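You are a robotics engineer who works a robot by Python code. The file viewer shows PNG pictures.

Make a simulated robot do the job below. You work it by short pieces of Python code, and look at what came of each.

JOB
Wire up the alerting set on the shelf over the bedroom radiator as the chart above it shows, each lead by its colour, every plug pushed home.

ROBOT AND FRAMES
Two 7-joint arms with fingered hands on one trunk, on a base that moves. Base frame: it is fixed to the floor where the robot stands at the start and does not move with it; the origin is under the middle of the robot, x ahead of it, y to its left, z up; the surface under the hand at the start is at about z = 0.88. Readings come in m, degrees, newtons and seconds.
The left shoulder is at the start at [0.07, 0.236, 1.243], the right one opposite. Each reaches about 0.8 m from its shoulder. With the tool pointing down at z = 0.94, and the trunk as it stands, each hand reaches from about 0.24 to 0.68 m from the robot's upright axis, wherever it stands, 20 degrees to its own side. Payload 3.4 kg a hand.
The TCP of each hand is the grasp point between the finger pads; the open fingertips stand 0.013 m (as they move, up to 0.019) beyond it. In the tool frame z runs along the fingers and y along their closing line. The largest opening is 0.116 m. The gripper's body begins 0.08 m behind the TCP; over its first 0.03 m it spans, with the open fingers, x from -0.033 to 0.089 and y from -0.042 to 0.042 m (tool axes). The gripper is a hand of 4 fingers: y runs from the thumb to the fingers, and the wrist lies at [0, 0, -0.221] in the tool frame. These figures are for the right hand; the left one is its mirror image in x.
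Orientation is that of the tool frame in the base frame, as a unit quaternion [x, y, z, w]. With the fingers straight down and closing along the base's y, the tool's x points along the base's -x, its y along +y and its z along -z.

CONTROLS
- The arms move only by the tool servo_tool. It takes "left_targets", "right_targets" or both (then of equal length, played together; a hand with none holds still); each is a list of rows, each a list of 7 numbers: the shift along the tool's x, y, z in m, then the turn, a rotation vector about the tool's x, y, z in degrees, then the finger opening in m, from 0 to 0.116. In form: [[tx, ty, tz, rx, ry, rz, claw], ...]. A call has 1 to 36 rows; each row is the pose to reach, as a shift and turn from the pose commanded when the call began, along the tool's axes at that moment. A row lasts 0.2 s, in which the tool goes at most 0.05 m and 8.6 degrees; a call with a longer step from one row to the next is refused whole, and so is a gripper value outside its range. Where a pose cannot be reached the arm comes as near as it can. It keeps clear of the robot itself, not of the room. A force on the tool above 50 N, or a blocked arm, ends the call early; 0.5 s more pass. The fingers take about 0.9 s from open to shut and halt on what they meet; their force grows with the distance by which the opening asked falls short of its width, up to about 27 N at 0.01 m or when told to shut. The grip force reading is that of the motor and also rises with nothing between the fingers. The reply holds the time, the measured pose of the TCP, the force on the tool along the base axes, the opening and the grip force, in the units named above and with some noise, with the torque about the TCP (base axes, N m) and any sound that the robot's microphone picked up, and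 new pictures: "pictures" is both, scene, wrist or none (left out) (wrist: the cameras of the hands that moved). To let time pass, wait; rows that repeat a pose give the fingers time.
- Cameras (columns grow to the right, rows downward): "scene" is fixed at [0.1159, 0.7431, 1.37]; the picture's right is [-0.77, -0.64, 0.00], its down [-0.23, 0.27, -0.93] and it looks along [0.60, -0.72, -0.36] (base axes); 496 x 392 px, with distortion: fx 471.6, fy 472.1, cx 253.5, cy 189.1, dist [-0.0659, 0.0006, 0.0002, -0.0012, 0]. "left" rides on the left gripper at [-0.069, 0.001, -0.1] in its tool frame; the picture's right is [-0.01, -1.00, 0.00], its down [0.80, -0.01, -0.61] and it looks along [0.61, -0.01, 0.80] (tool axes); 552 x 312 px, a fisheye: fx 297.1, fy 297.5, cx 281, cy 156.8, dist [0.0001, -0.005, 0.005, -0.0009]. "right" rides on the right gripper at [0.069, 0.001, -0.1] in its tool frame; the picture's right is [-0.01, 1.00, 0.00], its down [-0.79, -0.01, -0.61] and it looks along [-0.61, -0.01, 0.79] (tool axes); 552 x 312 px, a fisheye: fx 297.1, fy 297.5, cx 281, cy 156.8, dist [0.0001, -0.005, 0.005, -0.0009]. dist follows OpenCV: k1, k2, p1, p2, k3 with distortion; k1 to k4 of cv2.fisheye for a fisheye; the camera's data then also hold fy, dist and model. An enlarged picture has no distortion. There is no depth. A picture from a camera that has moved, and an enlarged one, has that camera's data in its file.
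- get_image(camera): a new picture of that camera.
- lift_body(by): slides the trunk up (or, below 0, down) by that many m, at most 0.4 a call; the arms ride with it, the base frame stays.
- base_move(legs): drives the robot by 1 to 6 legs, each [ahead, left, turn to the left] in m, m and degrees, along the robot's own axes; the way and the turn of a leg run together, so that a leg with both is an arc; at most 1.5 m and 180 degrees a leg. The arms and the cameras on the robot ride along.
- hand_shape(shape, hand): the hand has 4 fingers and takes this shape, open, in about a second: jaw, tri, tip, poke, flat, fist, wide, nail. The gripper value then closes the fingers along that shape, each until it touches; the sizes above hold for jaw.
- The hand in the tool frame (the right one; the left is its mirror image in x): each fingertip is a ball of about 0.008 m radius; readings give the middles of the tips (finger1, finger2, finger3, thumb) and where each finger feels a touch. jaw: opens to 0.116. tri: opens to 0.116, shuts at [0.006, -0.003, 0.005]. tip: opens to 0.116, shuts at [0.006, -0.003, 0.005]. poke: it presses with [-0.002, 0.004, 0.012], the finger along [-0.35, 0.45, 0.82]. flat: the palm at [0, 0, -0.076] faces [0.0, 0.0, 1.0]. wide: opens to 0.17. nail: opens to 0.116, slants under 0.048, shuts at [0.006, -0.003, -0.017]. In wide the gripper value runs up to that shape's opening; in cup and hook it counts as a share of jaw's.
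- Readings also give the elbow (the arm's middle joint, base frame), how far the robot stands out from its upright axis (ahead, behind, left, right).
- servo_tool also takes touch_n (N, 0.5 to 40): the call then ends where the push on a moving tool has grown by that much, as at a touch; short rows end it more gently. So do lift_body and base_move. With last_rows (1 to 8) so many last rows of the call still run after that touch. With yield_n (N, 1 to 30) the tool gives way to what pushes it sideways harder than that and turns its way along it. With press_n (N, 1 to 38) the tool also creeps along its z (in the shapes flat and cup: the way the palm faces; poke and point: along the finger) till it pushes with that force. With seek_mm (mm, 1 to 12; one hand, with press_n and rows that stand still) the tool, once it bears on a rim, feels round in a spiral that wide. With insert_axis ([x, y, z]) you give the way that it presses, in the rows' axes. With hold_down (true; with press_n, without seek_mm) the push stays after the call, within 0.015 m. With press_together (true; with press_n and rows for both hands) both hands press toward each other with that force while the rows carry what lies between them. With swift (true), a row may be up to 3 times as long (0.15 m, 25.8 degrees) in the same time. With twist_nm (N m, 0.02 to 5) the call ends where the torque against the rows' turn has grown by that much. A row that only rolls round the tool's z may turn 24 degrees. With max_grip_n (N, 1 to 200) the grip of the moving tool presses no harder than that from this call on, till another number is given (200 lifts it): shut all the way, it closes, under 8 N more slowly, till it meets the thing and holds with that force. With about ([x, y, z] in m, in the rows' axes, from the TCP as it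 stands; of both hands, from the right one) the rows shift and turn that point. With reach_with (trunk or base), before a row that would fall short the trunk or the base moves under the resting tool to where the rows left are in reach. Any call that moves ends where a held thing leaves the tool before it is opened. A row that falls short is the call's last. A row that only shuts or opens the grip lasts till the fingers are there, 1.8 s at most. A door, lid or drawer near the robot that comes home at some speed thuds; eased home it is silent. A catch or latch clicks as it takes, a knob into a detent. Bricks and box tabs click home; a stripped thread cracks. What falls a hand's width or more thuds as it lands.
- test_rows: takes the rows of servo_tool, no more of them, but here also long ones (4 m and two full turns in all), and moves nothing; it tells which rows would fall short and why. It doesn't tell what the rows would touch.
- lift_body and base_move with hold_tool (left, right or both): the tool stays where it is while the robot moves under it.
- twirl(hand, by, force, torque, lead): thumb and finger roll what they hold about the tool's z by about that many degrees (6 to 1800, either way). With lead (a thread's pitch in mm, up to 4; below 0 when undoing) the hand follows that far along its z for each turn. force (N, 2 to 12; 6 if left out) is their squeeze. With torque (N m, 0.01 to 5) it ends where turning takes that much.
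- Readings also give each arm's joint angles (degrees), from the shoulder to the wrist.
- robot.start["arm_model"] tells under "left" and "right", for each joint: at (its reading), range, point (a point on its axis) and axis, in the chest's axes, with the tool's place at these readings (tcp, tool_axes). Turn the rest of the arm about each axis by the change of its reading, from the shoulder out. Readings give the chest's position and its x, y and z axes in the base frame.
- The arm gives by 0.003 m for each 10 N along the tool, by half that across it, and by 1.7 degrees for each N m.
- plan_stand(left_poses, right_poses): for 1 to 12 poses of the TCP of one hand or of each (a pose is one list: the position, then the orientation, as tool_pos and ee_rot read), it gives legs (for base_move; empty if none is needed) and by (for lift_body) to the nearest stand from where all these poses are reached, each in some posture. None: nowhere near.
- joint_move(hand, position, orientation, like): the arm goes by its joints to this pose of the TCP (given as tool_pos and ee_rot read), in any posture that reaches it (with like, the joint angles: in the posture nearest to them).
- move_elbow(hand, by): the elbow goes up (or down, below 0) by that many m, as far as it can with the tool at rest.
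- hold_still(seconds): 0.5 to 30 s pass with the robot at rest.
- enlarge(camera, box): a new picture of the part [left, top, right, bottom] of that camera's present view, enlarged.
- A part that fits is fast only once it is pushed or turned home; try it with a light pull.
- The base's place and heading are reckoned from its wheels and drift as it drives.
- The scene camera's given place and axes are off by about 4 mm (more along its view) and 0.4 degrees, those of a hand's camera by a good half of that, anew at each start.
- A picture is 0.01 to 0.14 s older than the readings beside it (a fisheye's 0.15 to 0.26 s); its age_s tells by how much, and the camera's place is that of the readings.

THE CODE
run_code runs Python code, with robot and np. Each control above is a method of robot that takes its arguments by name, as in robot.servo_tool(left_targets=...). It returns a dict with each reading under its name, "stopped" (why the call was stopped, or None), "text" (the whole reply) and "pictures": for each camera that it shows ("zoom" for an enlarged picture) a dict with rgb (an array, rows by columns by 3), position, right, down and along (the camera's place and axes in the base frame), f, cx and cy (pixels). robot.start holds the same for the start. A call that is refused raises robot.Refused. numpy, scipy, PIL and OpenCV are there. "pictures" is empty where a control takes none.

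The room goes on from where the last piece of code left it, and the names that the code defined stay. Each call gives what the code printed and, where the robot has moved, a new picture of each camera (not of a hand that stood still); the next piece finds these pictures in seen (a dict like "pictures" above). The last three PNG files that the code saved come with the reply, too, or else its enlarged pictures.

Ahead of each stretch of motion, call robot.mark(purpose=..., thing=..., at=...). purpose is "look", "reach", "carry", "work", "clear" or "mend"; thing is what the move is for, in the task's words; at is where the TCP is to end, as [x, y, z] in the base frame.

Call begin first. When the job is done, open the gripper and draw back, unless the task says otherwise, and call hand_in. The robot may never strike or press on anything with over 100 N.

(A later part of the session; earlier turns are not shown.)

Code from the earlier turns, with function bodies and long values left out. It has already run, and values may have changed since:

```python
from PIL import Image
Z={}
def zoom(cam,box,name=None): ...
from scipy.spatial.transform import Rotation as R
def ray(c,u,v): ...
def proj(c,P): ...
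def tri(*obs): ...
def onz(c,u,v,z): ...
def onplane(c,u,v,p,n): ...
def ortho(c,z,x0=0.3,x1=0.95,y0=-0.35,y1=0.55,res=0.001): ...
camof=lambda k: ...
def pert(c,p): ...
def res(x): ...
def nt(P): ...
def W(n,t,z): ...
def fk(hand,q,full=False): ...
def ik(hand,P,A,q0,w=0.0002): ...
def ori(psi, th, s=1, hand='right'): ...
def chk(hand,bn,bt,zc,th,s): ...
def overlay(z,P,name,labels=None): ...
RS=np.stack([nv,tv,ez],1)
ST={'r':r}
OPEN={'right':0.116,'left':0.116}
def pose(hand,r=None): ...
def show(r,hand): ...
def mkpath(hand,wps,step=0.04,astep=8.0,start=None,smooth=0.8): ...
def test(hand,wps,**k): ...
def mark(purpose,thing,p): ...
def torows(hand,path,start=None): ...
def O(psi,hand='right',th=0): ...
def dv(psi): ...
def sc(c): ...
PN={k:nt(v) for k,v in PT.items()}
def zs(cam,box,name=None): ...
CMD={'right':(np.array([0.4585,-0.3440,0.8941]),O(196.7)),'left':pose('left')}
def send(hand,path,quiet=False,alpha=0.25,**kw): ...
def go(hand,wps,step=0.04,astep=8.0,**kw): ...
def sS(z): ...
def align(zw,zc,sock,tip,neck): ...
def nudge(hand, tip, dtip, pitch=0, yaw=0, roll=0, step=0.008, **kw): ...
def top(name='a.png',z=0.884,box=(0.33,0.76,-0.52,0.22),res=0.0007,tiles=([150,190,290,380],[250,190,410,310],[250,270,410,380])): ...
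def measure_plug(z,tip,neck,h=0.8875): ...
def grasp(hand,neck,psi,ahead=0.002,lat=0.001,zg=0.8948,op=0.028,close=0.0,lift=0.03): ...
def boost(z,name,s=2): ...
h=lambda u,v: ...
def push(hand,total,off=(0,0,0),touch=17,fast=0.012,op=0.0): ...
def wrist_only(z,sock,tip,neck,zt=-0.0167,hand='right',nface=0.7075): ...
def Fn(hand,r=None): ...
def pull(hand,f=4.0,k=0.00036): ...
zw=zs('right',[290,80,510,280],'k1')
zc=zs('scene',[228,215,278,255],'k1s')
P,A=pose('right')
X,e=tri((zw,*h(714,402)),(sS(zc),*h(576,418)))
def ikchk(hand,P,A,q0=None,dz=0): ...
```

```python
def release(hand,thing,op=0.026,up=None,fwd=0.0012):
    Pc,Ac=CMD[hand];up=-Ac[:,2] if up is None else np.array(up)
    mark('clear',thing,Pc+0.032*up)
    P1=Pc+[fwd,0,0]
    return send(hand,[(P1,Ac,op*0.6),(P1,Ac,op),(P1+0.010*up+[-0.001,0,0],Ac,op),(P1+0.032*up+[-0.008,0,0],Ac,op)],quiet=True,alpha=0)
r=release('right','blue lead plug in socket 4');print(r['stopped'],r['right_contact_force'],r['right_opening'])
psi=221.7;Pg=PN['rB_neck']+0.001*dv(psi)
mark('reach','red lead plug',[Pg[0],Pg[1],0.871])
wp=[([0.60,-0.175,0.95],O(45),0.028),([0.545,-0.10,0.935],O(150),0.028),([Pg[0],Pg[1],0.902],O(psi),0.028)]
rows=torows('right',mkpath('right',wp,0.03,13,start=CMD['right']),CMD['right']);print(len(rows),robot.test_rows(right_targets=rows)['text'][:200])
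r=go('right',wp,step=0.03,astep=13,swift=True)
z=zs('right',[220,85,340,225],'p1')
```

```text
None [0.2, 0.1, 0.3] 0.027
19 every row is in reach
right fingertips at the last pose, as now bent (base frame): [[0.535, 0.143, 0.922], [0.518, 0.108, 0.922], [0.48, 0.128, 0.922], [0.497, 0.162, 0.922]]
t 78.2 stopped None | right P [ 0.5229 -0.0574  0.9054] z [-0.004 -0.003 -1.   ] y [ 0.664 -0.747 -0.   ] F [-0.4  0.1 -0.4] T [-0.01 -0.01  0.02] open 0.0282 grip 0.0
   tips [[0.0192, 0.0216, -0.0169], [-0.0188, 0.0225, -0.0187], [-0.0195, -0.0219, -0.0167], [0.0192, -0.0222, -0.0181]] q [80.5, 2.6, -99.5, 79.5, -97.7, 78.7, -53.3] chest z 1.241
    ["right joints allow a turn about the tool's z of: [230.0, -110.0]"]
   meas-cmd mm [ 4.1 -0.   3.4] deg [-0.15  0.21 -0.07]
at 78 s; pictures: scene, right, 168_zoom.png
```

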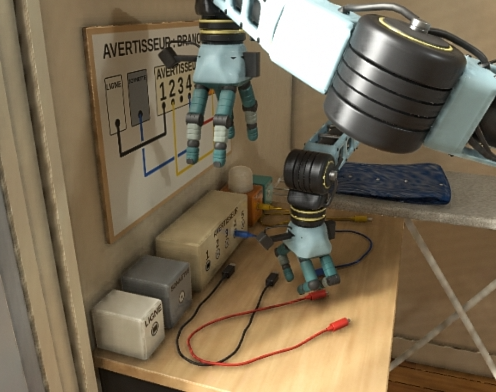

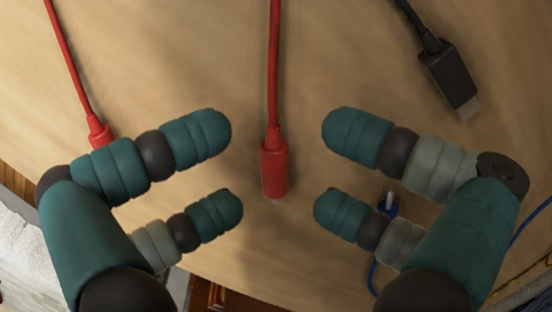

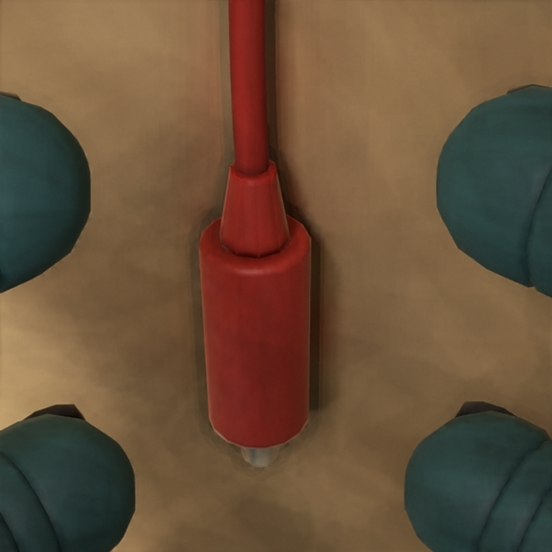

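```python
def camoff(hand):return np.array([0.069 if hand=='right' else -0.069,0.001,-0.1])
def resync(hand,z):
    P,A=pose(hand);Pe=0.5*(P+z['position']-A@camoff(hand));CMD[hand]=(Pe,CMD[hand][1])
    return dict(z,position=Pe+A@camoff(hand))
def nailgrasp(hand,neck,psi,ahead=0.001,lat=0.001,op=0.026,ztouch=0.8713,hpsi=None):
    A=O(psi if hpsi is None else hpsi,hand)
    Pg=neck+(ahead+0.019)*dv(psi)-0.019*dv(psi if hpsi is None else hpsi)+lat*A[:,1];Pg[2]=ztouch+0.006
    path=mkpath(hand,[(Pg+[0,0,0.012],A,op),(Pg,A,op)],step=0.006,astep=4,start=CMD[hand])
    path+=[(Pg-[0,0,0.0015*i],A,op) for i in range(1,9)]
    r=send(hand,path,touch_n=3.5)
    return r
def shut(hand,up=0.0003):
    Pc,Ac=CMD[hand];return send(hand,[(Pc+[0,0,up],Ac,0.012),(Pc+[0,0,up],Ac,0.0)],max_grip_n=27,alpha=0.3)
z=resync('right',Z['p1'])
a,b,psi=measure_plug(z,(258,459),(252,170),h=0.888)
r=nailgrasp('right',b,psi)
if r['stopped'] and abs(pose('right')[0][2]-0.8713)<0.003:
    r=shut('right')
z=zs('right',[190,70,370,260],'p3')
```

```text
tip [ 0.4811 -0.09    0.888 ] neck [ 0.5186 -0.0569  0.888 ] len 0.0500 psi -138.6
t 81.2 stopped stopped in row 12 (right hand): the force on the tool changed by as much as was asked; the commanded pose now lies on the row's line, as far along as the tool got | right P [ 0.5177 -0.0601  0.8717] z [-0.004 -0.001 -1.   ] y [ 0.664 -0.747 -0.002] F [-0.5  0.6  1.2] T [0.02 0.   0.03] open 0.0262 grip 0.0
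   tips [[0.0183, 0.0204, -0.0168], [-0.0198, 0.0209, -0.0167], [-0.019, -0.022, -0.018], [0.019, -0.0217, -0.0174]] q [77.4, 2.5, -101.9, 78.4, -100.1, 75.5, -53.1] chest z 1.2409
    ['right_touch: [-, -, -, [0.0221, -0.0193, -0.0078]]', "right joints allow a turn about the tool's z of: [230.0, -120.0]", "stopped in row 12 (right hand): the force on the tool changed by as much as was asked; the commanded pose now lies on the row's line, as far along as the tool got"]
   meas-cmd mm [-0.8 -1.8  6.4] deg [-0.04  0.23  0.2 ]
t 82.3 stopped None | right P [ 0.5176 -0.0602  0.872 ] z [-0.004 -0.003 -1.   ] y [ 0.663 -0.749 -0.   ] F [-1.   0.3  0. ] T [-0.04  0.01  0.  ] open 0.0033 grip 0.0
   tips [[0.0195, 0.0088, -0.0174], [-0.0192, 0.0138, -0.0178], [-0.0191, -0.014, -0.0165], [0.0189, -0.0071, -0.0166]] q [77.5, 2.4, -101.9, 78.3, -100.1, 75.6, -53.1] chest z 1.2415
    ['right_touch: [-, [-0.0182, 0.0072, -0.0156], [-0.0194, -0.0069, -0.015], -]', "right joints allow a turn about the tool's z of: [230.0, -120.0]"]
   meas-cmd mm [-0.2 -0.2  0. ] deg [-0.14  0.12  0.02]
at 83 s; pictures: scene, right, 172_zoom.png
```

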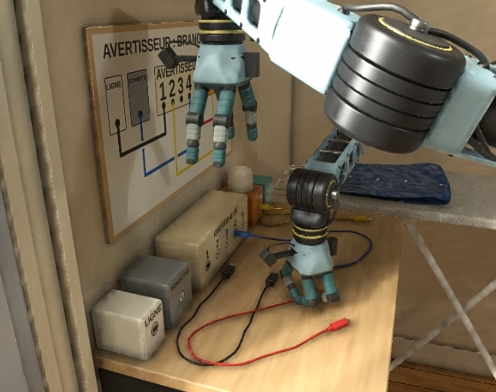

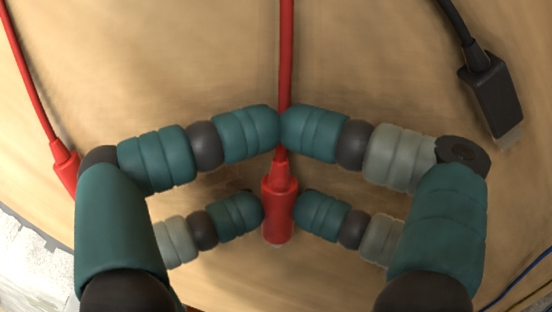

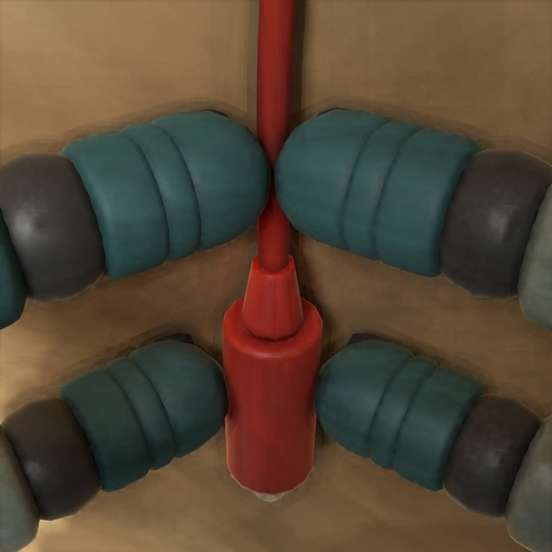

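```python
Pc,Ac=CMD['right']
r=send('right',[(Pc,Ac,0.0)],alpha=0.3)
z=zs('right',[190,70,370,260],'p3')
```

```text
t 83.3 stopped None | right P [ 0.5177 -0.0602  0.8716] z [-0.004 -0.003 -1.   ] y [ 0.663 -0.749 -0.   ] F [ 0.4 -0.7 -0.5] T [-0.03  0.03  0.  ] open 0.0005 grip 27.5
   tips [[0.0192, 0.006, -0.0173], [-0.0192, 0.0113, -0.0186], [-0.0197, -0.011, -0.0191], [0.0182, -0.004, -0.0181]] q [77.4, 2.4, -101.9, 78.3, -100.1, 75.6, -53.1] chest z 1.2415
    ['left_mean force: [0.21, -0.18, 0.07]', 'right_mean force: [-0.09, 0.37, 0.09]', 'right_touch: [-, [-0.0184, 0.0067, -0.0169], [-0.0196, -0.006, -0.0174], -]', "right joints allow a turn about the tool's z of: [230.0, -120.0]"]
   meas-cmd mm [ 0.  -0.  -0.4] deg [-0.1   0.08  0.02]
at 83 s; pictures: scene, 175_zoom.png
```

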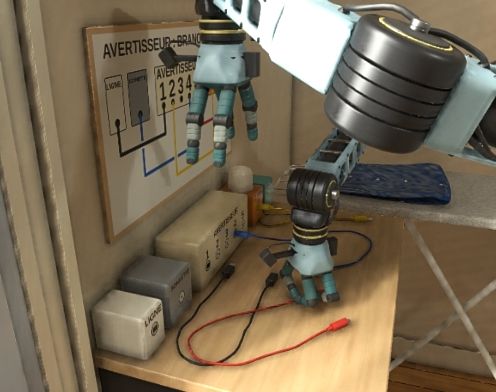

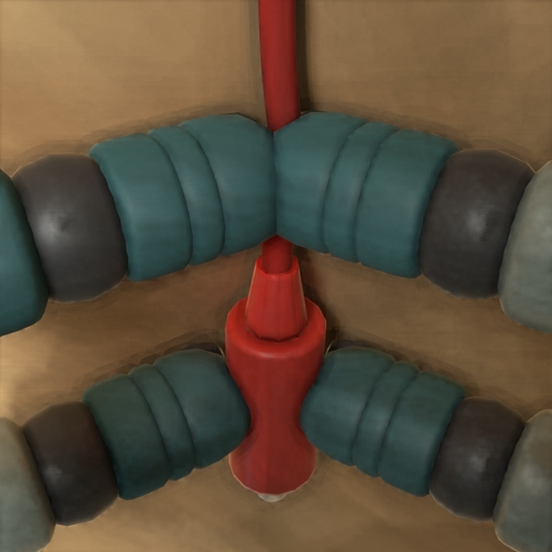

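```python
def intool(hand,z,uv,zt=-0.0167):
    P,A=pose(hand);o,d=ray(z,*uv);d=A.T@d;o=camoff(hand);return o+d*(zt-o[2])/d[2]
def Rx(a):return R.from_euler('x',a,degrees=True).as_matrix()
def shut(hand,up=0.0003):
    Pc,Ac=CMD[hand];return send(hand,[(Pc+[0,0,up],Ac,0.0),(Pc+[0,0,up],Ac,0.0)],max_grip_n=27,alpha=0.3)
tt=intool('right',Z['p3'],(273,494));nn=intool('right',Z['p3'],(277,266));print(tt,nn,np.linalg.norm(tt-nn))
tt=nn+0.0495*np.array([-1,(tt-nn)[1]/0.0495,0]);print(tt)
Af=Rx(12)@O(1.0);Pf=np.array([0.7075-0.011,-0.247,0.922])-Af@tt
Pc,Ac=CMD['right']
wp=[(Pc+[0,0,0.016],Ac,0.0),([0.515,-0.085,0.93],O(185),0.0),([0.52,-0.16,0.955],O(110),0.0),([0.57,-0.235,0.945],Rx(6)@O(35),0.0),(Pf+[-0.02,0,0.004],Af,0.0),(Pf,Af,0.0)]
path=mkpath('right',wp,0.02,8.3,start=CMD['right']);print(len(path),Pf,robot.test_rows(right_targets=torows('right',path,CMD['right']))['text'][:200])
mark('carry','red lead plug to socket 5',Pf)
r=send('right',path,alpha=0.3)
z=zs('right',[225,150,345,290],'i1')
z2=zs('scene',[232,208,280,244],'i1s');boost(z2,'a.png');Image.fromarray(z['rgb']).save('b.png')
```

```text
[-0.0463 -0.0007 -0.0167] [ 0.0029  0.0004 -0.0167] 0.0491357252218082
[-0.0466 -0.0007 -0.0167]
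30 [ 0.6499 -0.2437  0.9056] every row is in reach
right fingertips at the last pose, as now bent (base frame): [[0.675, 0.004, 0.923], [0.708, 0.022, 0.926], [0.716, 0.002, 0.921], [0.679, -0.006, 0.922]]
t 89.9 stopped None | right P [ 0.6481 -0.2442  0.9055] z [ 0.001  0.21  -0.978] y [-0.019  0.978  0.21 ] F [-0.8  0.2  0.1] T [ 0.03 -0.01  0.02] open 0.0005 grip 4.9
   tips [[0.0185, 0.0071, -0.0175], [-0.0186, 0.0118, -0.0168], [-0.0192, -0.012, -0.0187], [0.0191, -0.005, -0.0165]] q [73.4, 30.2, -84.7, 72.1, -93.6, 74.5, 129.2] chest z 1.2388
    ['right_touch: [-, [-0.0189, 0.0058, -0.0148], [-0.0186, -0.006, -0.0152], -]', "right joints allow a turn about the tool's z of: [40.0, -300.0]"]
   meas-cmd mm [-1.8 -0.5 -0.1] deg [ 0.11 -0.08  0.06]
at 90 s; pictures: scene, right, a.png, b.png
```

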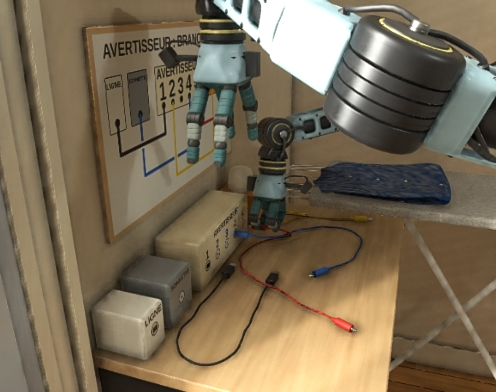

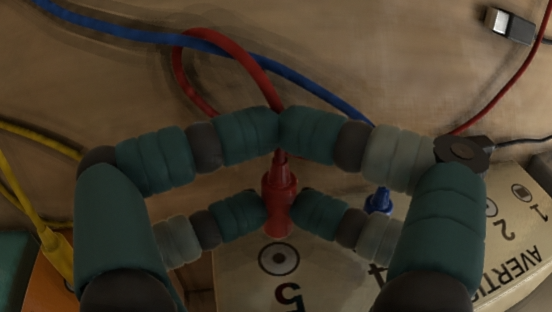

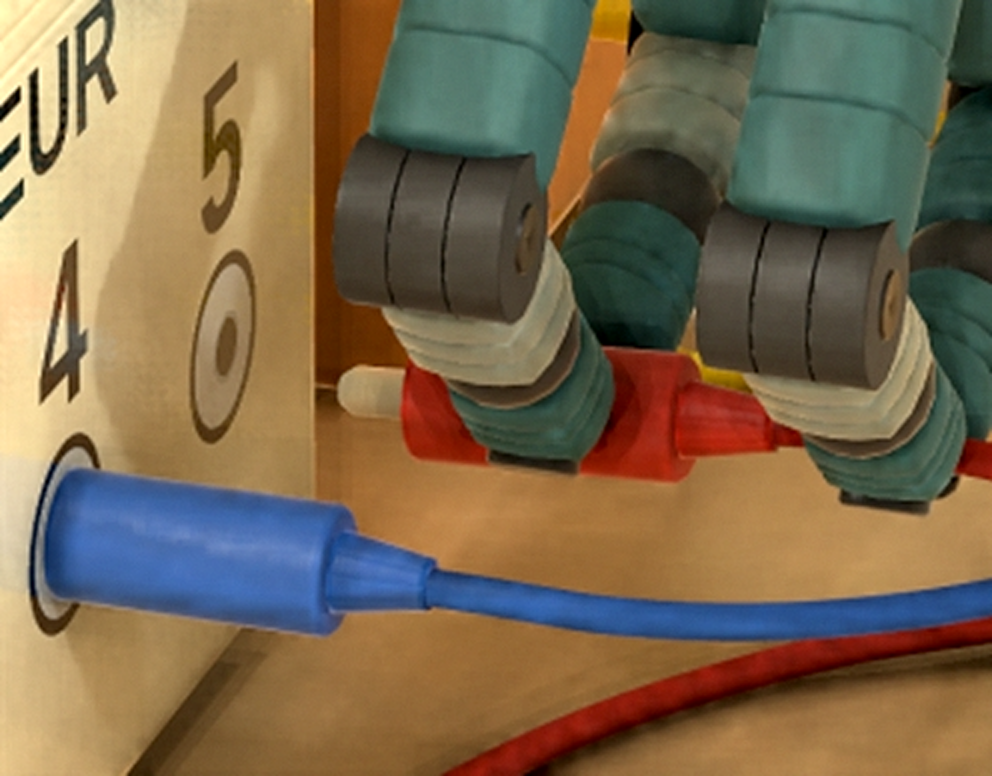

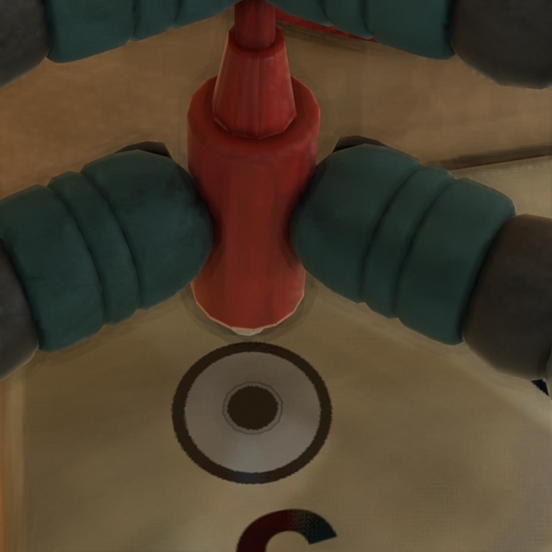

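```python
S_,T_,N_=align(Z['i1'],Z['i1s'],((252,408),h(225,346)),((247,326),h(338,390)),((256,37),h(772,426)))
P,A=pose('right');print('tip in tool',A.T@(T_-P),'neck',A.T@(N_-P))
z3=zs('right',[150,0,400,140]);z4=zs('scene',[225,215,325,290])
```

```text
sock [ 0.707  -0.2479  0.9218] [1.2, 1.2] 
tip [ 0.6942 -0.2479  0.9184] [1.2, 1.2] 
neck [ 0.6454 -0.2477  0.9212] [0.9, 0.9] 
len 0.0489 yaw -0.2 pitch -3.3 sock-tip mm [12.9  0.   3.4]
tip in tool [-0.0461 -0.0018 -0.0133] neck [ 0.0027 -0.0001 -0.0161]
at 90 s; pictures: 182_zoom.png, 183_zoom.png
```

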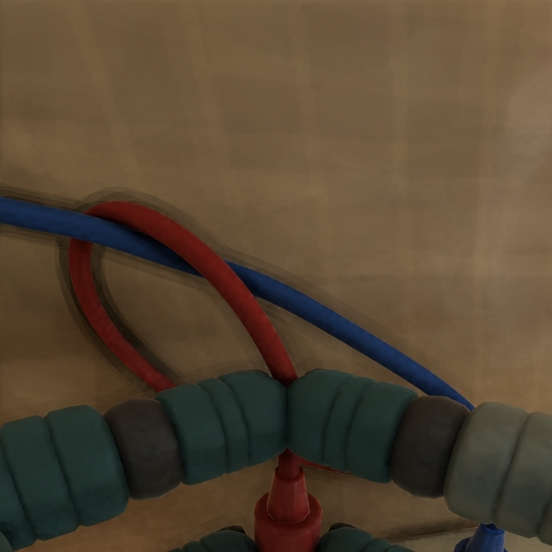

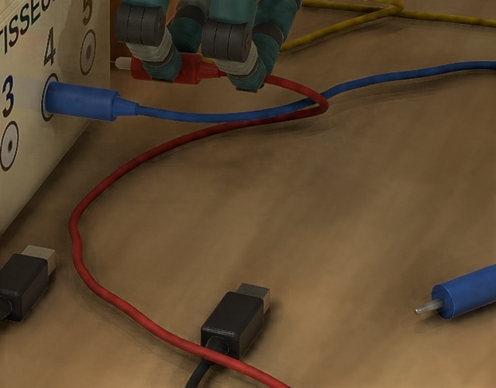

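```python
mark('work','red lead plug into socket 5',[0.671,-0.244,0.905])
r=nudge('right',T_,[0.010,0.0,0.0034],pitch=3.3,yaw=0.2,alpha=0)
z=zs('right',[240,195,320,285],'i1')
z2=zs('scene',[232,208,280,244],'i1s');boost(z2,'a.png');Image.fromarray(z['rgb']).save('b.png')
```

```text
t 91.1 stopped None | right P [ 0.6592 -0.2445  0.9062] z [ 0.06   0.216 -0.975] y [-0.032  0.976  0.214] F [ 0.7 -0.6 -0.4] T [ 0.01 -0.04 -0.02] open 0.0005 grip 4.8
   tips [[0.0185, 0.0071, -0.0175], [-0.0186, 0.0118, -0.0168], [-0.0192, -0.012, -0.0187], [0.0191, -0.005, -0.0165]] q [73.2, 30.8, -84.9, 73.1, -95.8, 71.4, 129.5] chest z 1.2388
    ['right_touch: [-, [-0.0178, 0.0052, -0.0156], [-0.0188, -0.0061, -0.015], -]', "right joints allow a turn about the tool's z of: [40.0, -300.0]"]
   meas-cmd mm [-0.9 -0.5 -0.2] deg [ 0.41 -0.21 -0.12]
at 91 s; pictures: scene, right, a.png, b.png
```

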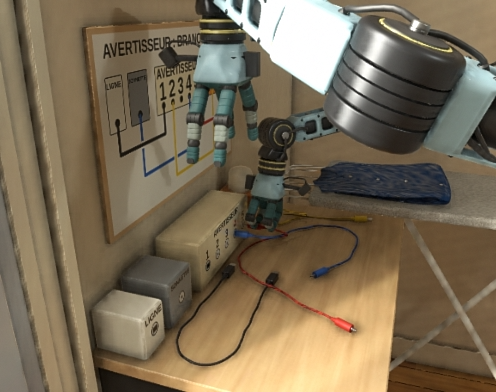

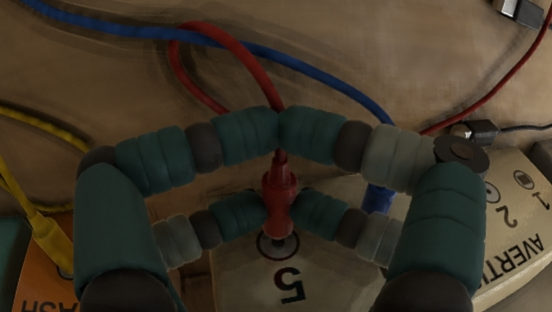

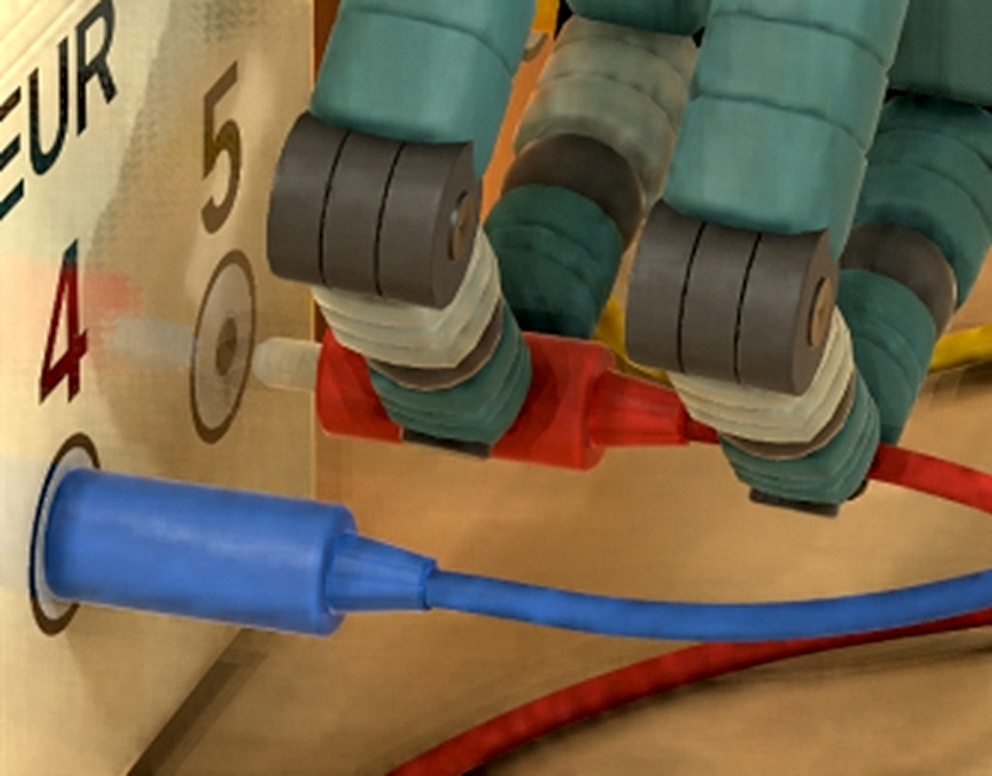

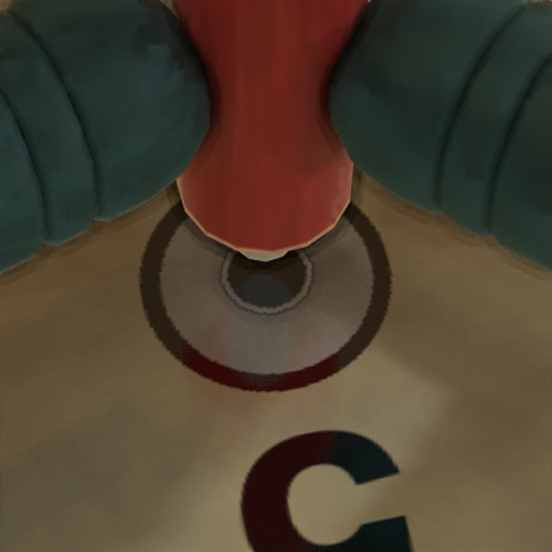

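```python
P0=pose('right')[0].copy();Pc,Ac=CMD['right']
off=np.array([0,0,0.0012])
path=[(Pc+off+[0.0005+0.001*i,0,0],Ac,0.0) for i in range(0,10)]
r=send('right',path,touch_n=3,alpha=0)
print('advance',(pose('right')[0]-P0)*1000)
z=zs('right',[240,175,330,285],'i1')
z2=zs('scene',[232,208,280,244],'i1s');boost(z2,'a.png');Image.fromarray(z['rgb']).save('b.png')
```

```text
t 93.6 stopped stopped in row 10 (right hand): the force on the tool changed by as much as was asked; the commanded pose now lies on the row's line, as far along as the tool got | right P [ 0.6656 -0.2438  0.9076] z [ 0.062  0.213 -0.975] y [-0.032  0.977  0.212] F [-1.  -0.   0.8] T [-0.02 -0.02 -0.02] open 0.0005 grip 5.3
   tips [[0.0185, 0.0071, -0.0175], [-0.0186, 0.0118, -0.0168], [-0.0191, -0.0109, -0.0182], [0.0193, -0.0062, -0.0176]] q [73.5, 29.8, -84.6, 71.0, -95.5, 71.7, 128.4] chest z 1.2388
    ['right_touch: [-, [-0.0176, 0.0059, -0.0152], [-0.0189, -0.0056, -0.0154], -]', "right joints allow a turn about the tool's z of: [40.0, -300.0]", "stopped in row 10 (right hand): the force on the tool changed by as much as was asked; the commanded pose now lies on the row's line, as far along as the tool got"]
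   meas-cmd mm [-4.   0.1  0. ] deg [ 0.28 -0.3  -0.14]
advance [6.3641 0.6314 1.4   ]
at 94 s; pictures: scene, right, a.png, b.png
```

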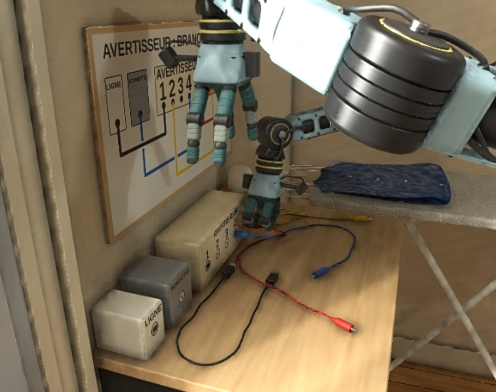

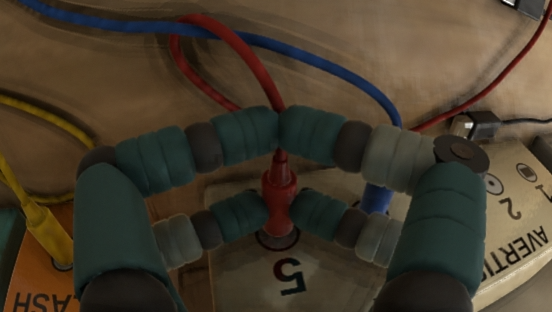

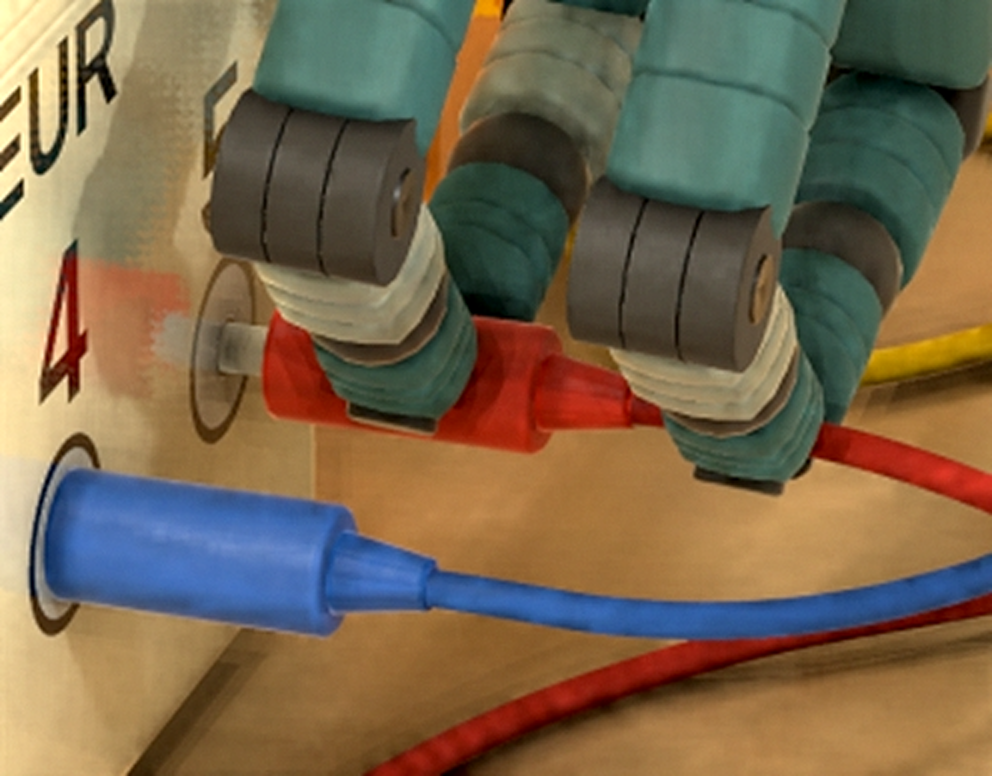

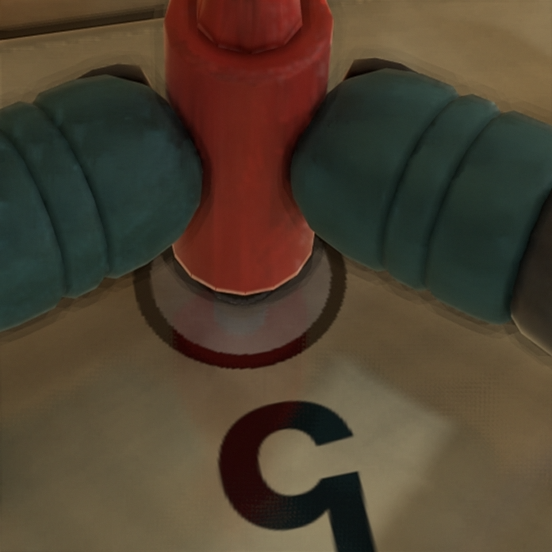

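```python
P0=pose('right')[0].copy();Pc,Ac=CMD['right']
path=[(Pc+[0.0009*i,0,-0.00008*i],Ac,0.0) for i in range(1,8)]
r=send('right',path,touch_n=6,alpha=0)
print('advance',(pose('right')[0]-P0)*1000)
z=zs('right',[240,175,330,285],'i1')
z2=zs('scene',[232,208,280,244],'i1s');boost(z2,'a.png');Image.fromarray(z['rgb']).save('b.png')
```

```text
t 95.5 stopped stopped in row 7 (right hand): the force on the tool changed by as much as was asked; the commanded pose now lies on the row's line, as far along as the tool got | right P [ 0.6681 -0.2443  0.9072] z [ 0.066  0.214 -0.975] y [-0.032  0.977  0.213] F [-2.7  0.2  0.8] T [ 0.01 -0.1  -0.02] open 0.0005 grip 5.2
   tips [[0.0185, 0.0071, -0.0175], [-0.0188, 0.0122, -0.0183], [-0.0191, -0.0109, -0.0182], [0.0193, -0.0062, -0.0176]] q [73.5, 29.2, -84.5, 70.0, -95.5, 71.6, 127.9] chest z 1.2389
    ['right_touch: [-, [-0.0183, 0.0061, -0.0153], [-0.0185, -0.0056, -0.0149], -]', "right joints allow a turn about the tool's z of: [40.0, -300.0]", "stopped in row 7 (right hand): the force on the tool changed by as much as was asked; the commanded pose now lies on the row's line, as far along as the tool got"]
   meas-cmd mm [-3.8 -0.4  0.2] deg [ 0.24 -0.42 -0.11]
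advance [ 2.5109 -0.4423 -0.4   ]
at 96 s; pictures: scene, a.png, b.png
```

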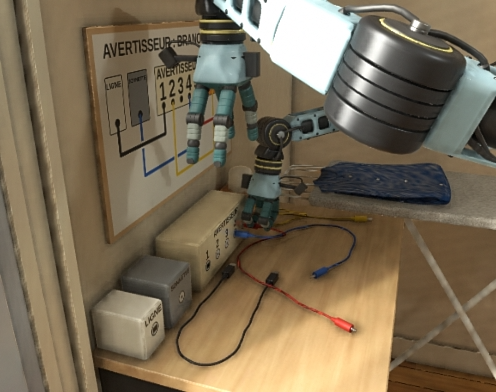

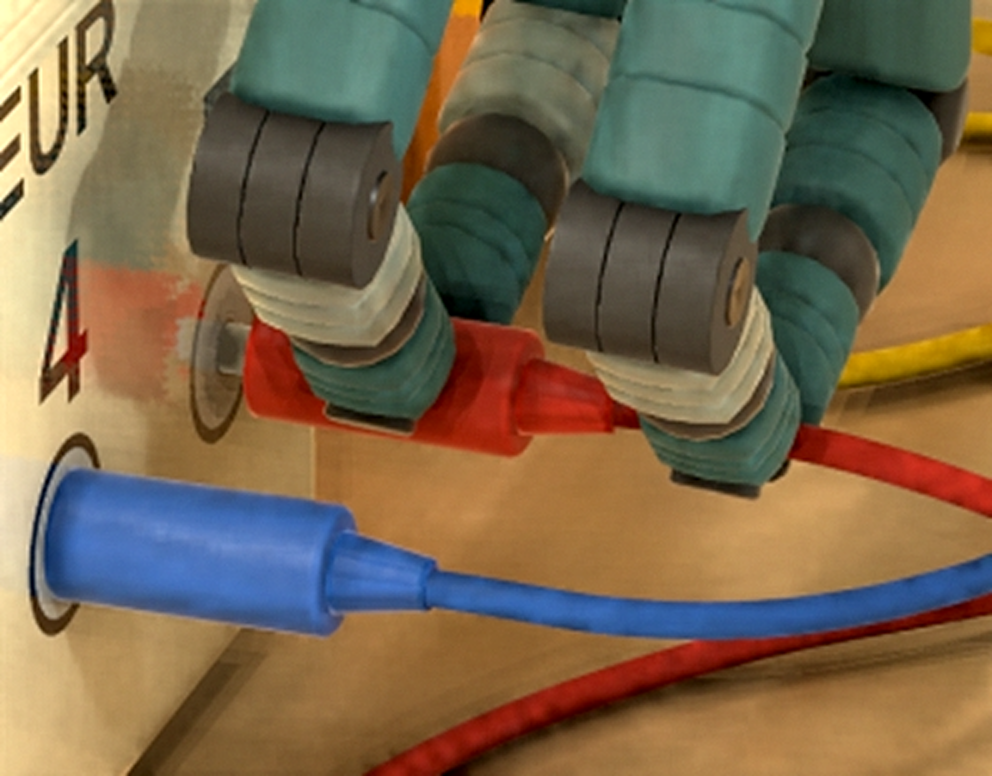

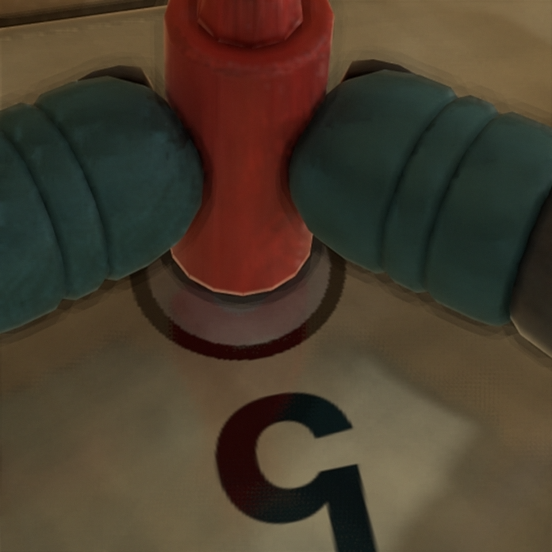

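```python
Pc,Ac=CMD['right'];P1=Pc+[-0.001,0,0];P2=P1+0.0042*Ac[:,2]+[-0.0015,0,0]
mark('work','red lead plug into socket 5',P2)
r=send('right',[(P1,Ac,0.0),(P1,Ac,0.018),(P2,Ac,0.018),(P2,Ac,0.018),(P2,Ac,0.0),(P2,Ac,0.0)],max_grip_n=27,alpha=0)
z=zs('right',[240,175,330,285],'i1')
z2=zs('scene',[232,208,280,244],'i1s');boost(z2,'a.png');Image.fromarray(z['rgb']).save('b.png')
```

```text
t 98.6 stopped None | right P [ 0.6661 -0.2424  0.9025] z [ 0.064  0.215 -0.975] y [-0.032  0.976  0.213] F [0.1 0.6 0.8] T [-0.02 -0.02  0.  ] open 0.0018 grip 26.8
   tips [[0.0195, 0.0071, -0.0177], [-0.0188, 0.0122, -0.0183], [-0.0193, -0.0111, -0.0185], [0.0189, -0.0057, -0.0185]] q [73.1, 29.3, -84.7, 70.1, -95.6, 71.3, 128.0] chest z 1.2389
    ['left_mean force: [-0.15, 0.0, -0.13]', 'right_mean force: [-0.06, 0.02, 0.09]', 'right_touch: [-, [-0.0182, 0.0071, -0.0176], [-0.0187, -0.0055, -0.0184], -]', "right joints allow a turn about the tool's z of: [40.0, -300.0]"]
   meas-cmd mm [ 0.3  0.9 -0.6] deg [ 0.16 -0.14 -0.05]
at 99 s; pictures: scene, right, a.png, b.png
```

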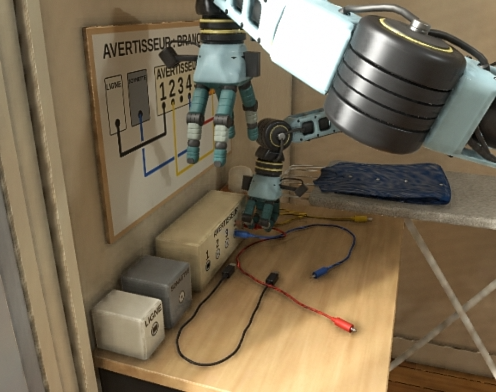

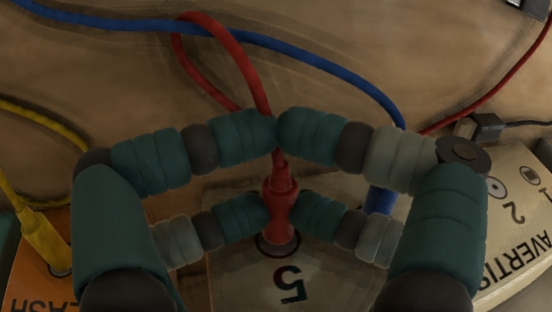

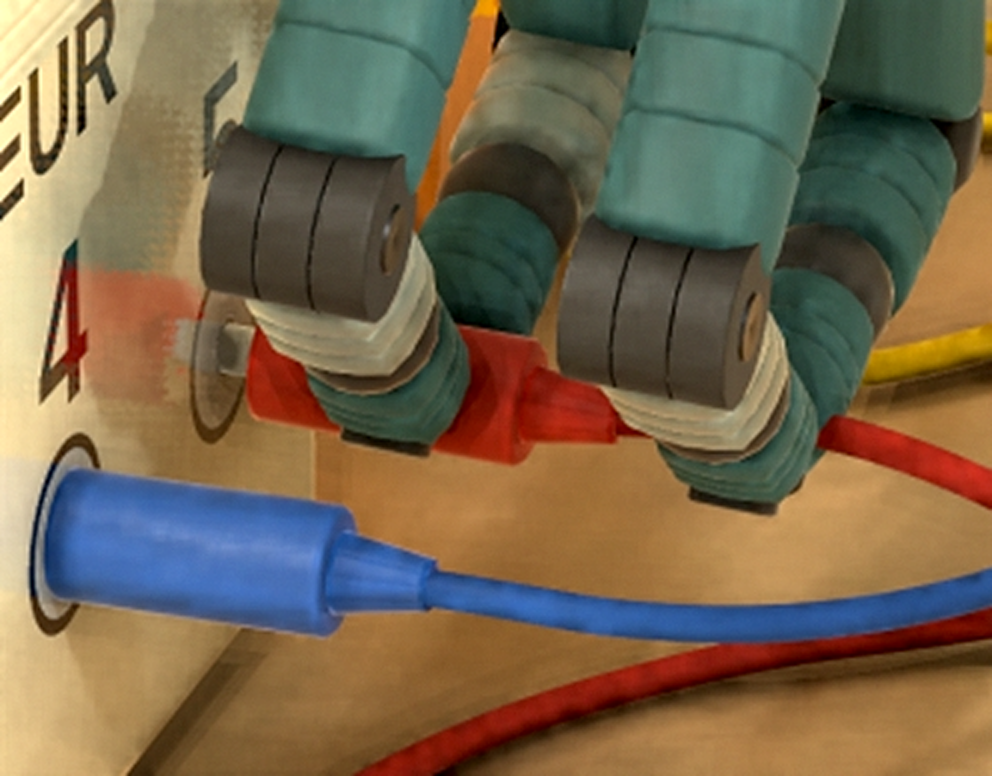

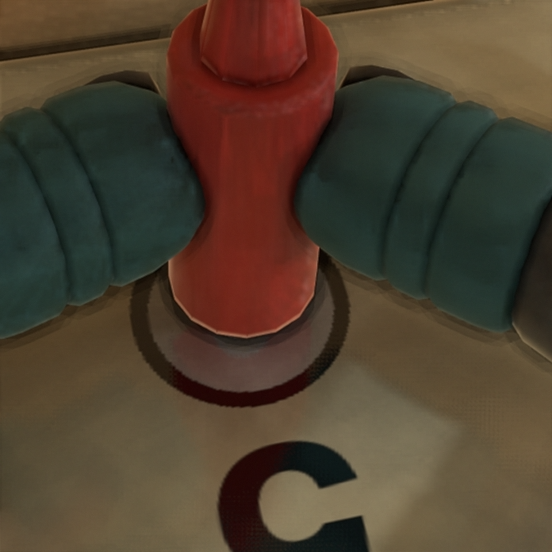

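```python
r=push('right',0.0125,off=(0,0,0.0012),touch=18,fast=0.0)
z=zs('right',[240,175,330,285],'i1')
z2=zs('scene',[232,208,280,244],'i1s');boost(z2,'a.png');Image.fromarray(z['rgb']).save('b.png')
```

```text
t 101.5 stopped None | right P [ 0.6727 -0.2446  0.9042] z [ 0.066  0.214 -0.975] y [-0.034  0.977  0.213] F [-17.9  -1.3   2.5] T [ 0.04 -0.33 -0.1 ] open 0.0012 grip 27.0
   tips [[0.0194, 0.0061, -0.0186], [-0.019, 0.0106, -0.0199], [-0.0193, -0.0111, -0.0185], [0.0186, -0.0048, -0.0184]] q [73.3, 27.3, -84.4, 66.1, -95.1, 71.4, 125.9] chest z 1.2397
    ['right_touch: [-, [-0.018, 0.0073, -0.0168], [-0.0186, -0.0059, -0.0176], -]', "right joints allow a turn about the tool's z of: [50.0, -290.0]", 'heard: snap']
   meas-cmd mm [-5.6 -1.2 -0.1] deg [ 0.14 -0.27  0.05]
advance mm [ 6.6 -2.1  1.7]
at 101 s; pictures: scene, right, a.png, b.png
```

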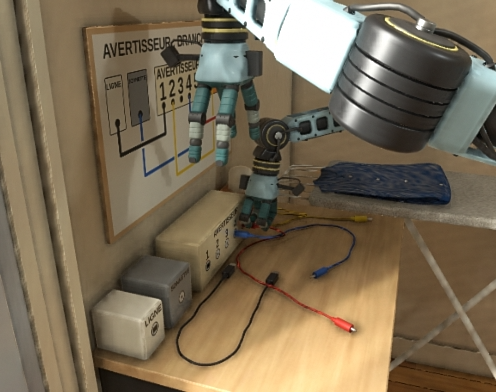

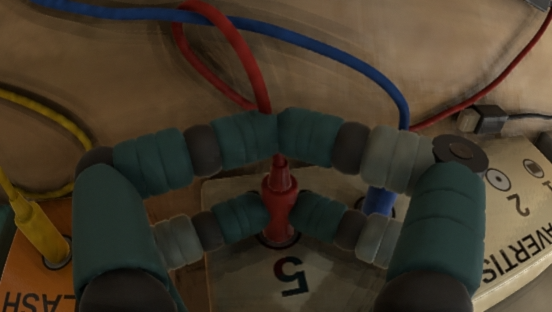

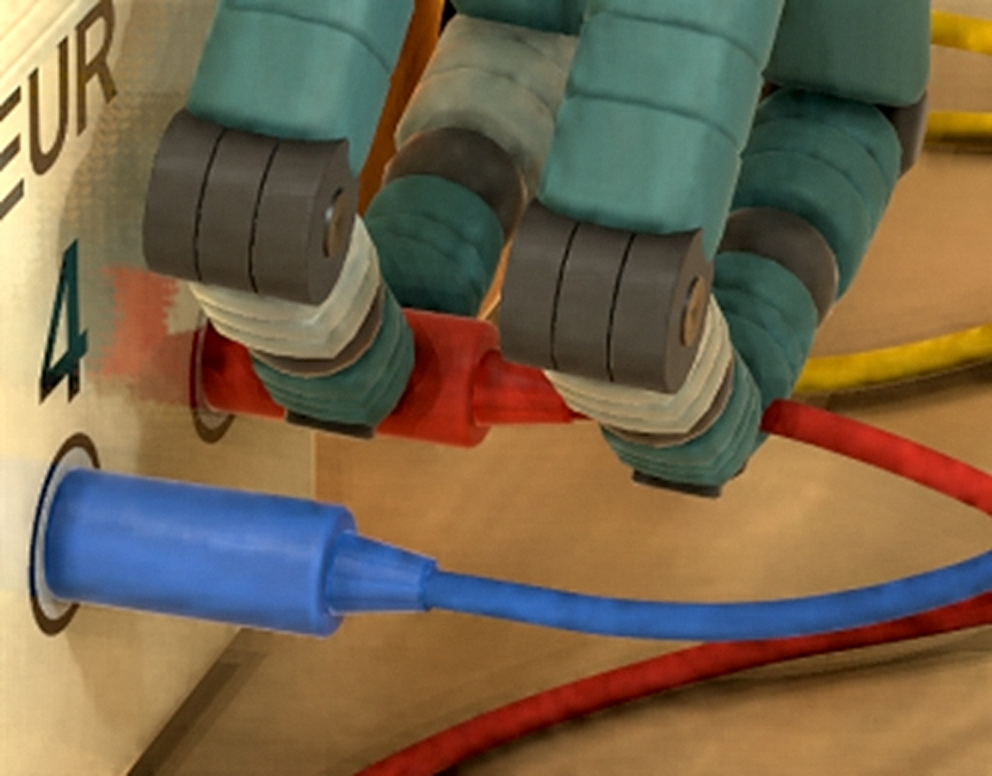

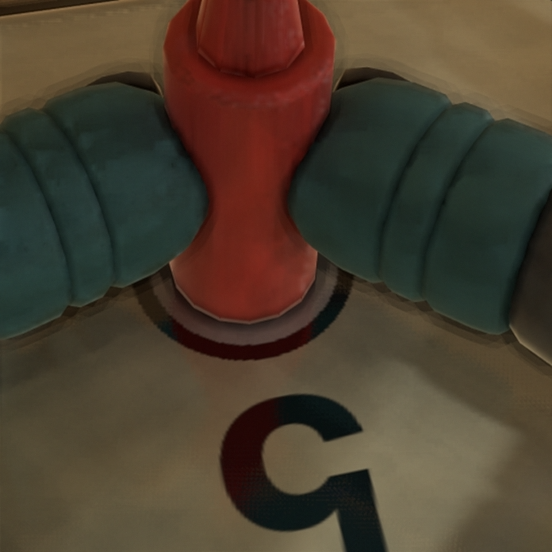

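```python
r=pull('right',f=3.5)
z=zs('right',[240,175,330,285],'i1')
top()
Image.fromarray(z['rgb']).save('b.png')
z2=zs('scene',[322,305,368,342],'p1s');Image.fromarray(z2['rgb']).save('c.png')
```

```text
t 102.3 stopped None | right P [ 0.6719 -0.2444  0.9047] z [ 0.061  0.211 -0.975] y [-0.032  0.977  0.21 ] F [-0.2  0.5  1.1] T [-0.02 -0.06 -0.01] open 0.0012 grip 26.7
   tips [[0.0194, 0.0061, -0.0186], [-0.019, 0.0106, -0.0199], [-0.0193, -0.0111, -0.0185], [0.0186, -0.0048, -0.0184]] q [73.4, 28.4, -84.5, 68.2, -95.4, 71.8, 127.0] chest z 1.2393
    ['left_mean force: [-0.03, -0.18, 0.16]', 'right_mean force: [-3.33, -1.18, 1.42]', 'right_touch: [-, [-0.0179, 0.007, -0.0174], [-0.0192, -0.0062, -0.0168], -]', "right joints allow a turn about the tool's z of: [40.0, -290.0]"]
   meas-cmd mm [ 1.3 -1.   0.4] deg [-0.04  0.01 -0.04]
back 7.7 mm, moved [-0.8  0.2  0.5] mean F [-3.5312  0.1102  1.42  ]
at 102 s; pictures: scene, a.png, b.png, c.png
```

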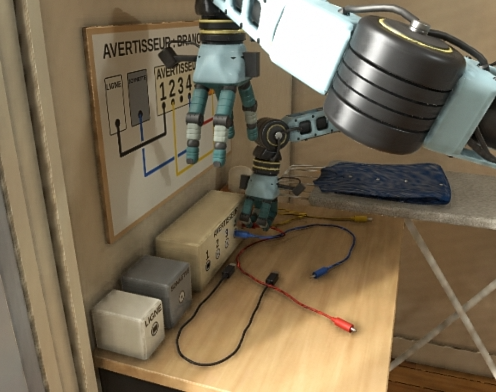

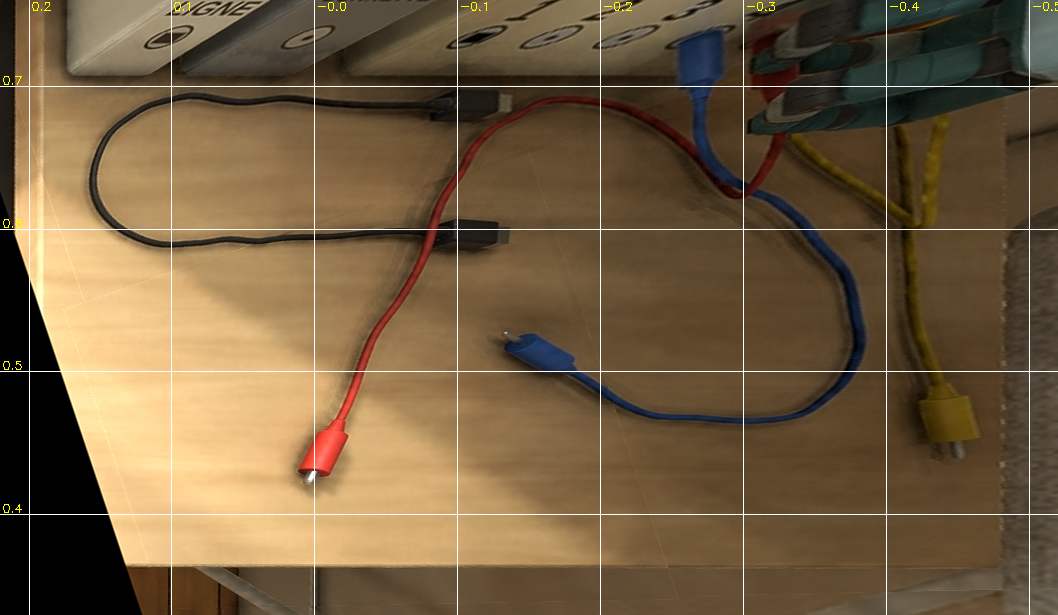

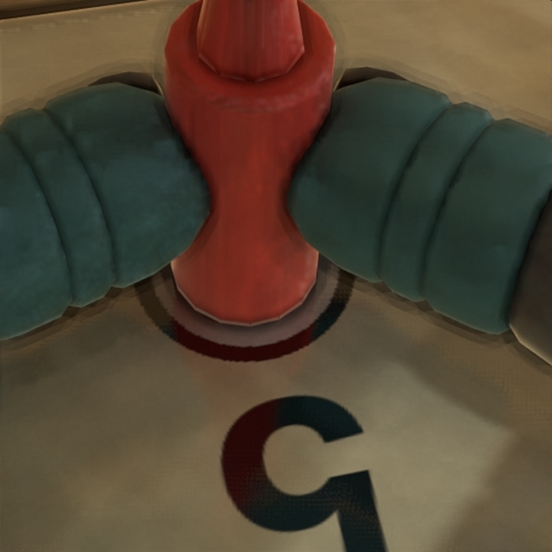

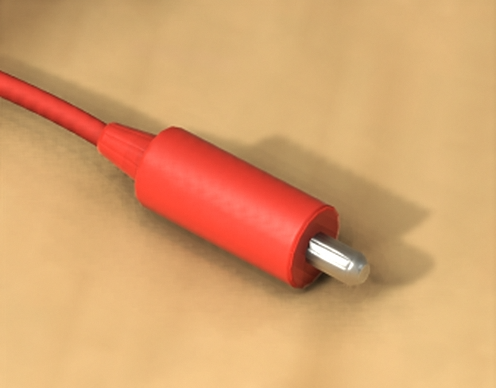

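```python
def Fn(hand,r=None):
    r=r or ST['r'];return RS.T@np.array(r[hand+'_contact_force'])
def pull(hand,f=3.5,k=0.00043):
    P0=pose(hand)[0].copy();Pc,Ac=CMD[hand];b=(max(0,-Fn(hand)[0])+f)*k
    r=send(hand,[(Pc-[b,0,0],Ac,OPEN[hand])]*2,alpha=0)
    print('back %.1f mm, moved'%(b*1000),((pose(hand)[0]-P0)*1000).round(1),'F',Fn(hand))
    return r
r=pull('right',f=3.7)
a,b,psi=measure_plug(sS(Z['p1s']),(366,271),(102,137),h=0.888)
if Fn('right')[0]>2:
    r=release('right','red lead plug in socket 5',op=0.022);print(r['stopped'],r['right_contact_force'],r['right_opening'])
    Pg=b+0.001*dv(psi)
    mark('reach','red lead, other plug',[Pg[0],Pg[1],0.871])
    wp=[([0.60,-0.21,0.955],O(35),0.028),([0.51,-0.07,0.94],O(120),0.028),([Pg[0],Pg[1],0.902],O(psi),0.028)]
    path=mkpath('right',wp,0.032,12,start=CMD['right']);print(len(path),robot.test_rows(right_targets=torows('right',path,CMD['right']))['text'][:200])
    r=send('right',path,swift=True,alpha=0.3)
    z=zs('right',[220,85,340,225],'p1')
    z2=zs('scene',[220,205,320,270])
```

```text
t 103.2 stopped None | right P [ 0.6714 -0.2445  0.9046] z [ 0.057  0.212 -0.976] y [-0.032  0.977  0.211] F [4.2 0.6 1.8] T [-0.03 -0.02 -0.02] open 0.0011 grip 26.6
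   tips [[0.0194, 0.0061, -0.0186], [-0.0192, 0.0115, -0.0189], [-0.0193, -0.0111, -0.0185], [0.0186, -0.0048, -0.0184]] q [73.4, 28.5, -84.5, 68.6, -95.3, 71.8, 127.2] chest z 1.2392
    ['right_touch: [-, [-0.0182, 0.0077, -0.0174], [-0.0192, -0.007, -0.0166], -]', "right joints allow a turn about the tool's z of: [40.0, -290.0]"]
   meas-cmd mm [ 2.5 -1.1  0.3] deg [-0.    0.23 -0.02]
back 1.7 mm, moved [-0.5 -0.1 -0.1] F [4.2101 0.6125 1.8   ]
tip [0.4203 0.0095 0.888 ] neck [ 0.4652 -0.0113  0.888 ] len 0.0495 psi 155.1
None [0.1, 0.4, 0.2] 0.0227
14 every row is in reach
right fingertips at the last pose, as now bent (base frame): [[0.455, 0.139, 0.919], [0.417, 0.141, 0.919], [0.419, 0.18, 0.919], [0.457, 0.177, 0.919]]
t 108.4 stopped None | right P [ 0.4661 -0.0104  0.9   ] z [-0.007 -0.001 -1.   ] y [-0.418 -0.908  0.004] F [0.1 0.1 0.4] T [-0.01 -0.01  0.  ] open 0.0273 grip 0.0
   tips [[0.0193, 0.0224, -0.0169], [-0.0191, 0.0223, -0.0171], [-0.0186, -0.0221, -0.0168], [0.0189, -0.0215, -0.0177]] q [77.7, -4.5, -98.6, 81.8, -101.1, 80.9, 22.9] chest z 1.2386
    ["right joints allow a turn about the tool's z of: [150.0, -190.0]"]
   meas-cmd mm [ 1.8  0.5 -2. ] deg [-0.08  0.41  0.2 ]
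at 108 s; pictures: scene, right, 216_zoom.png, 217_zoom.png
```

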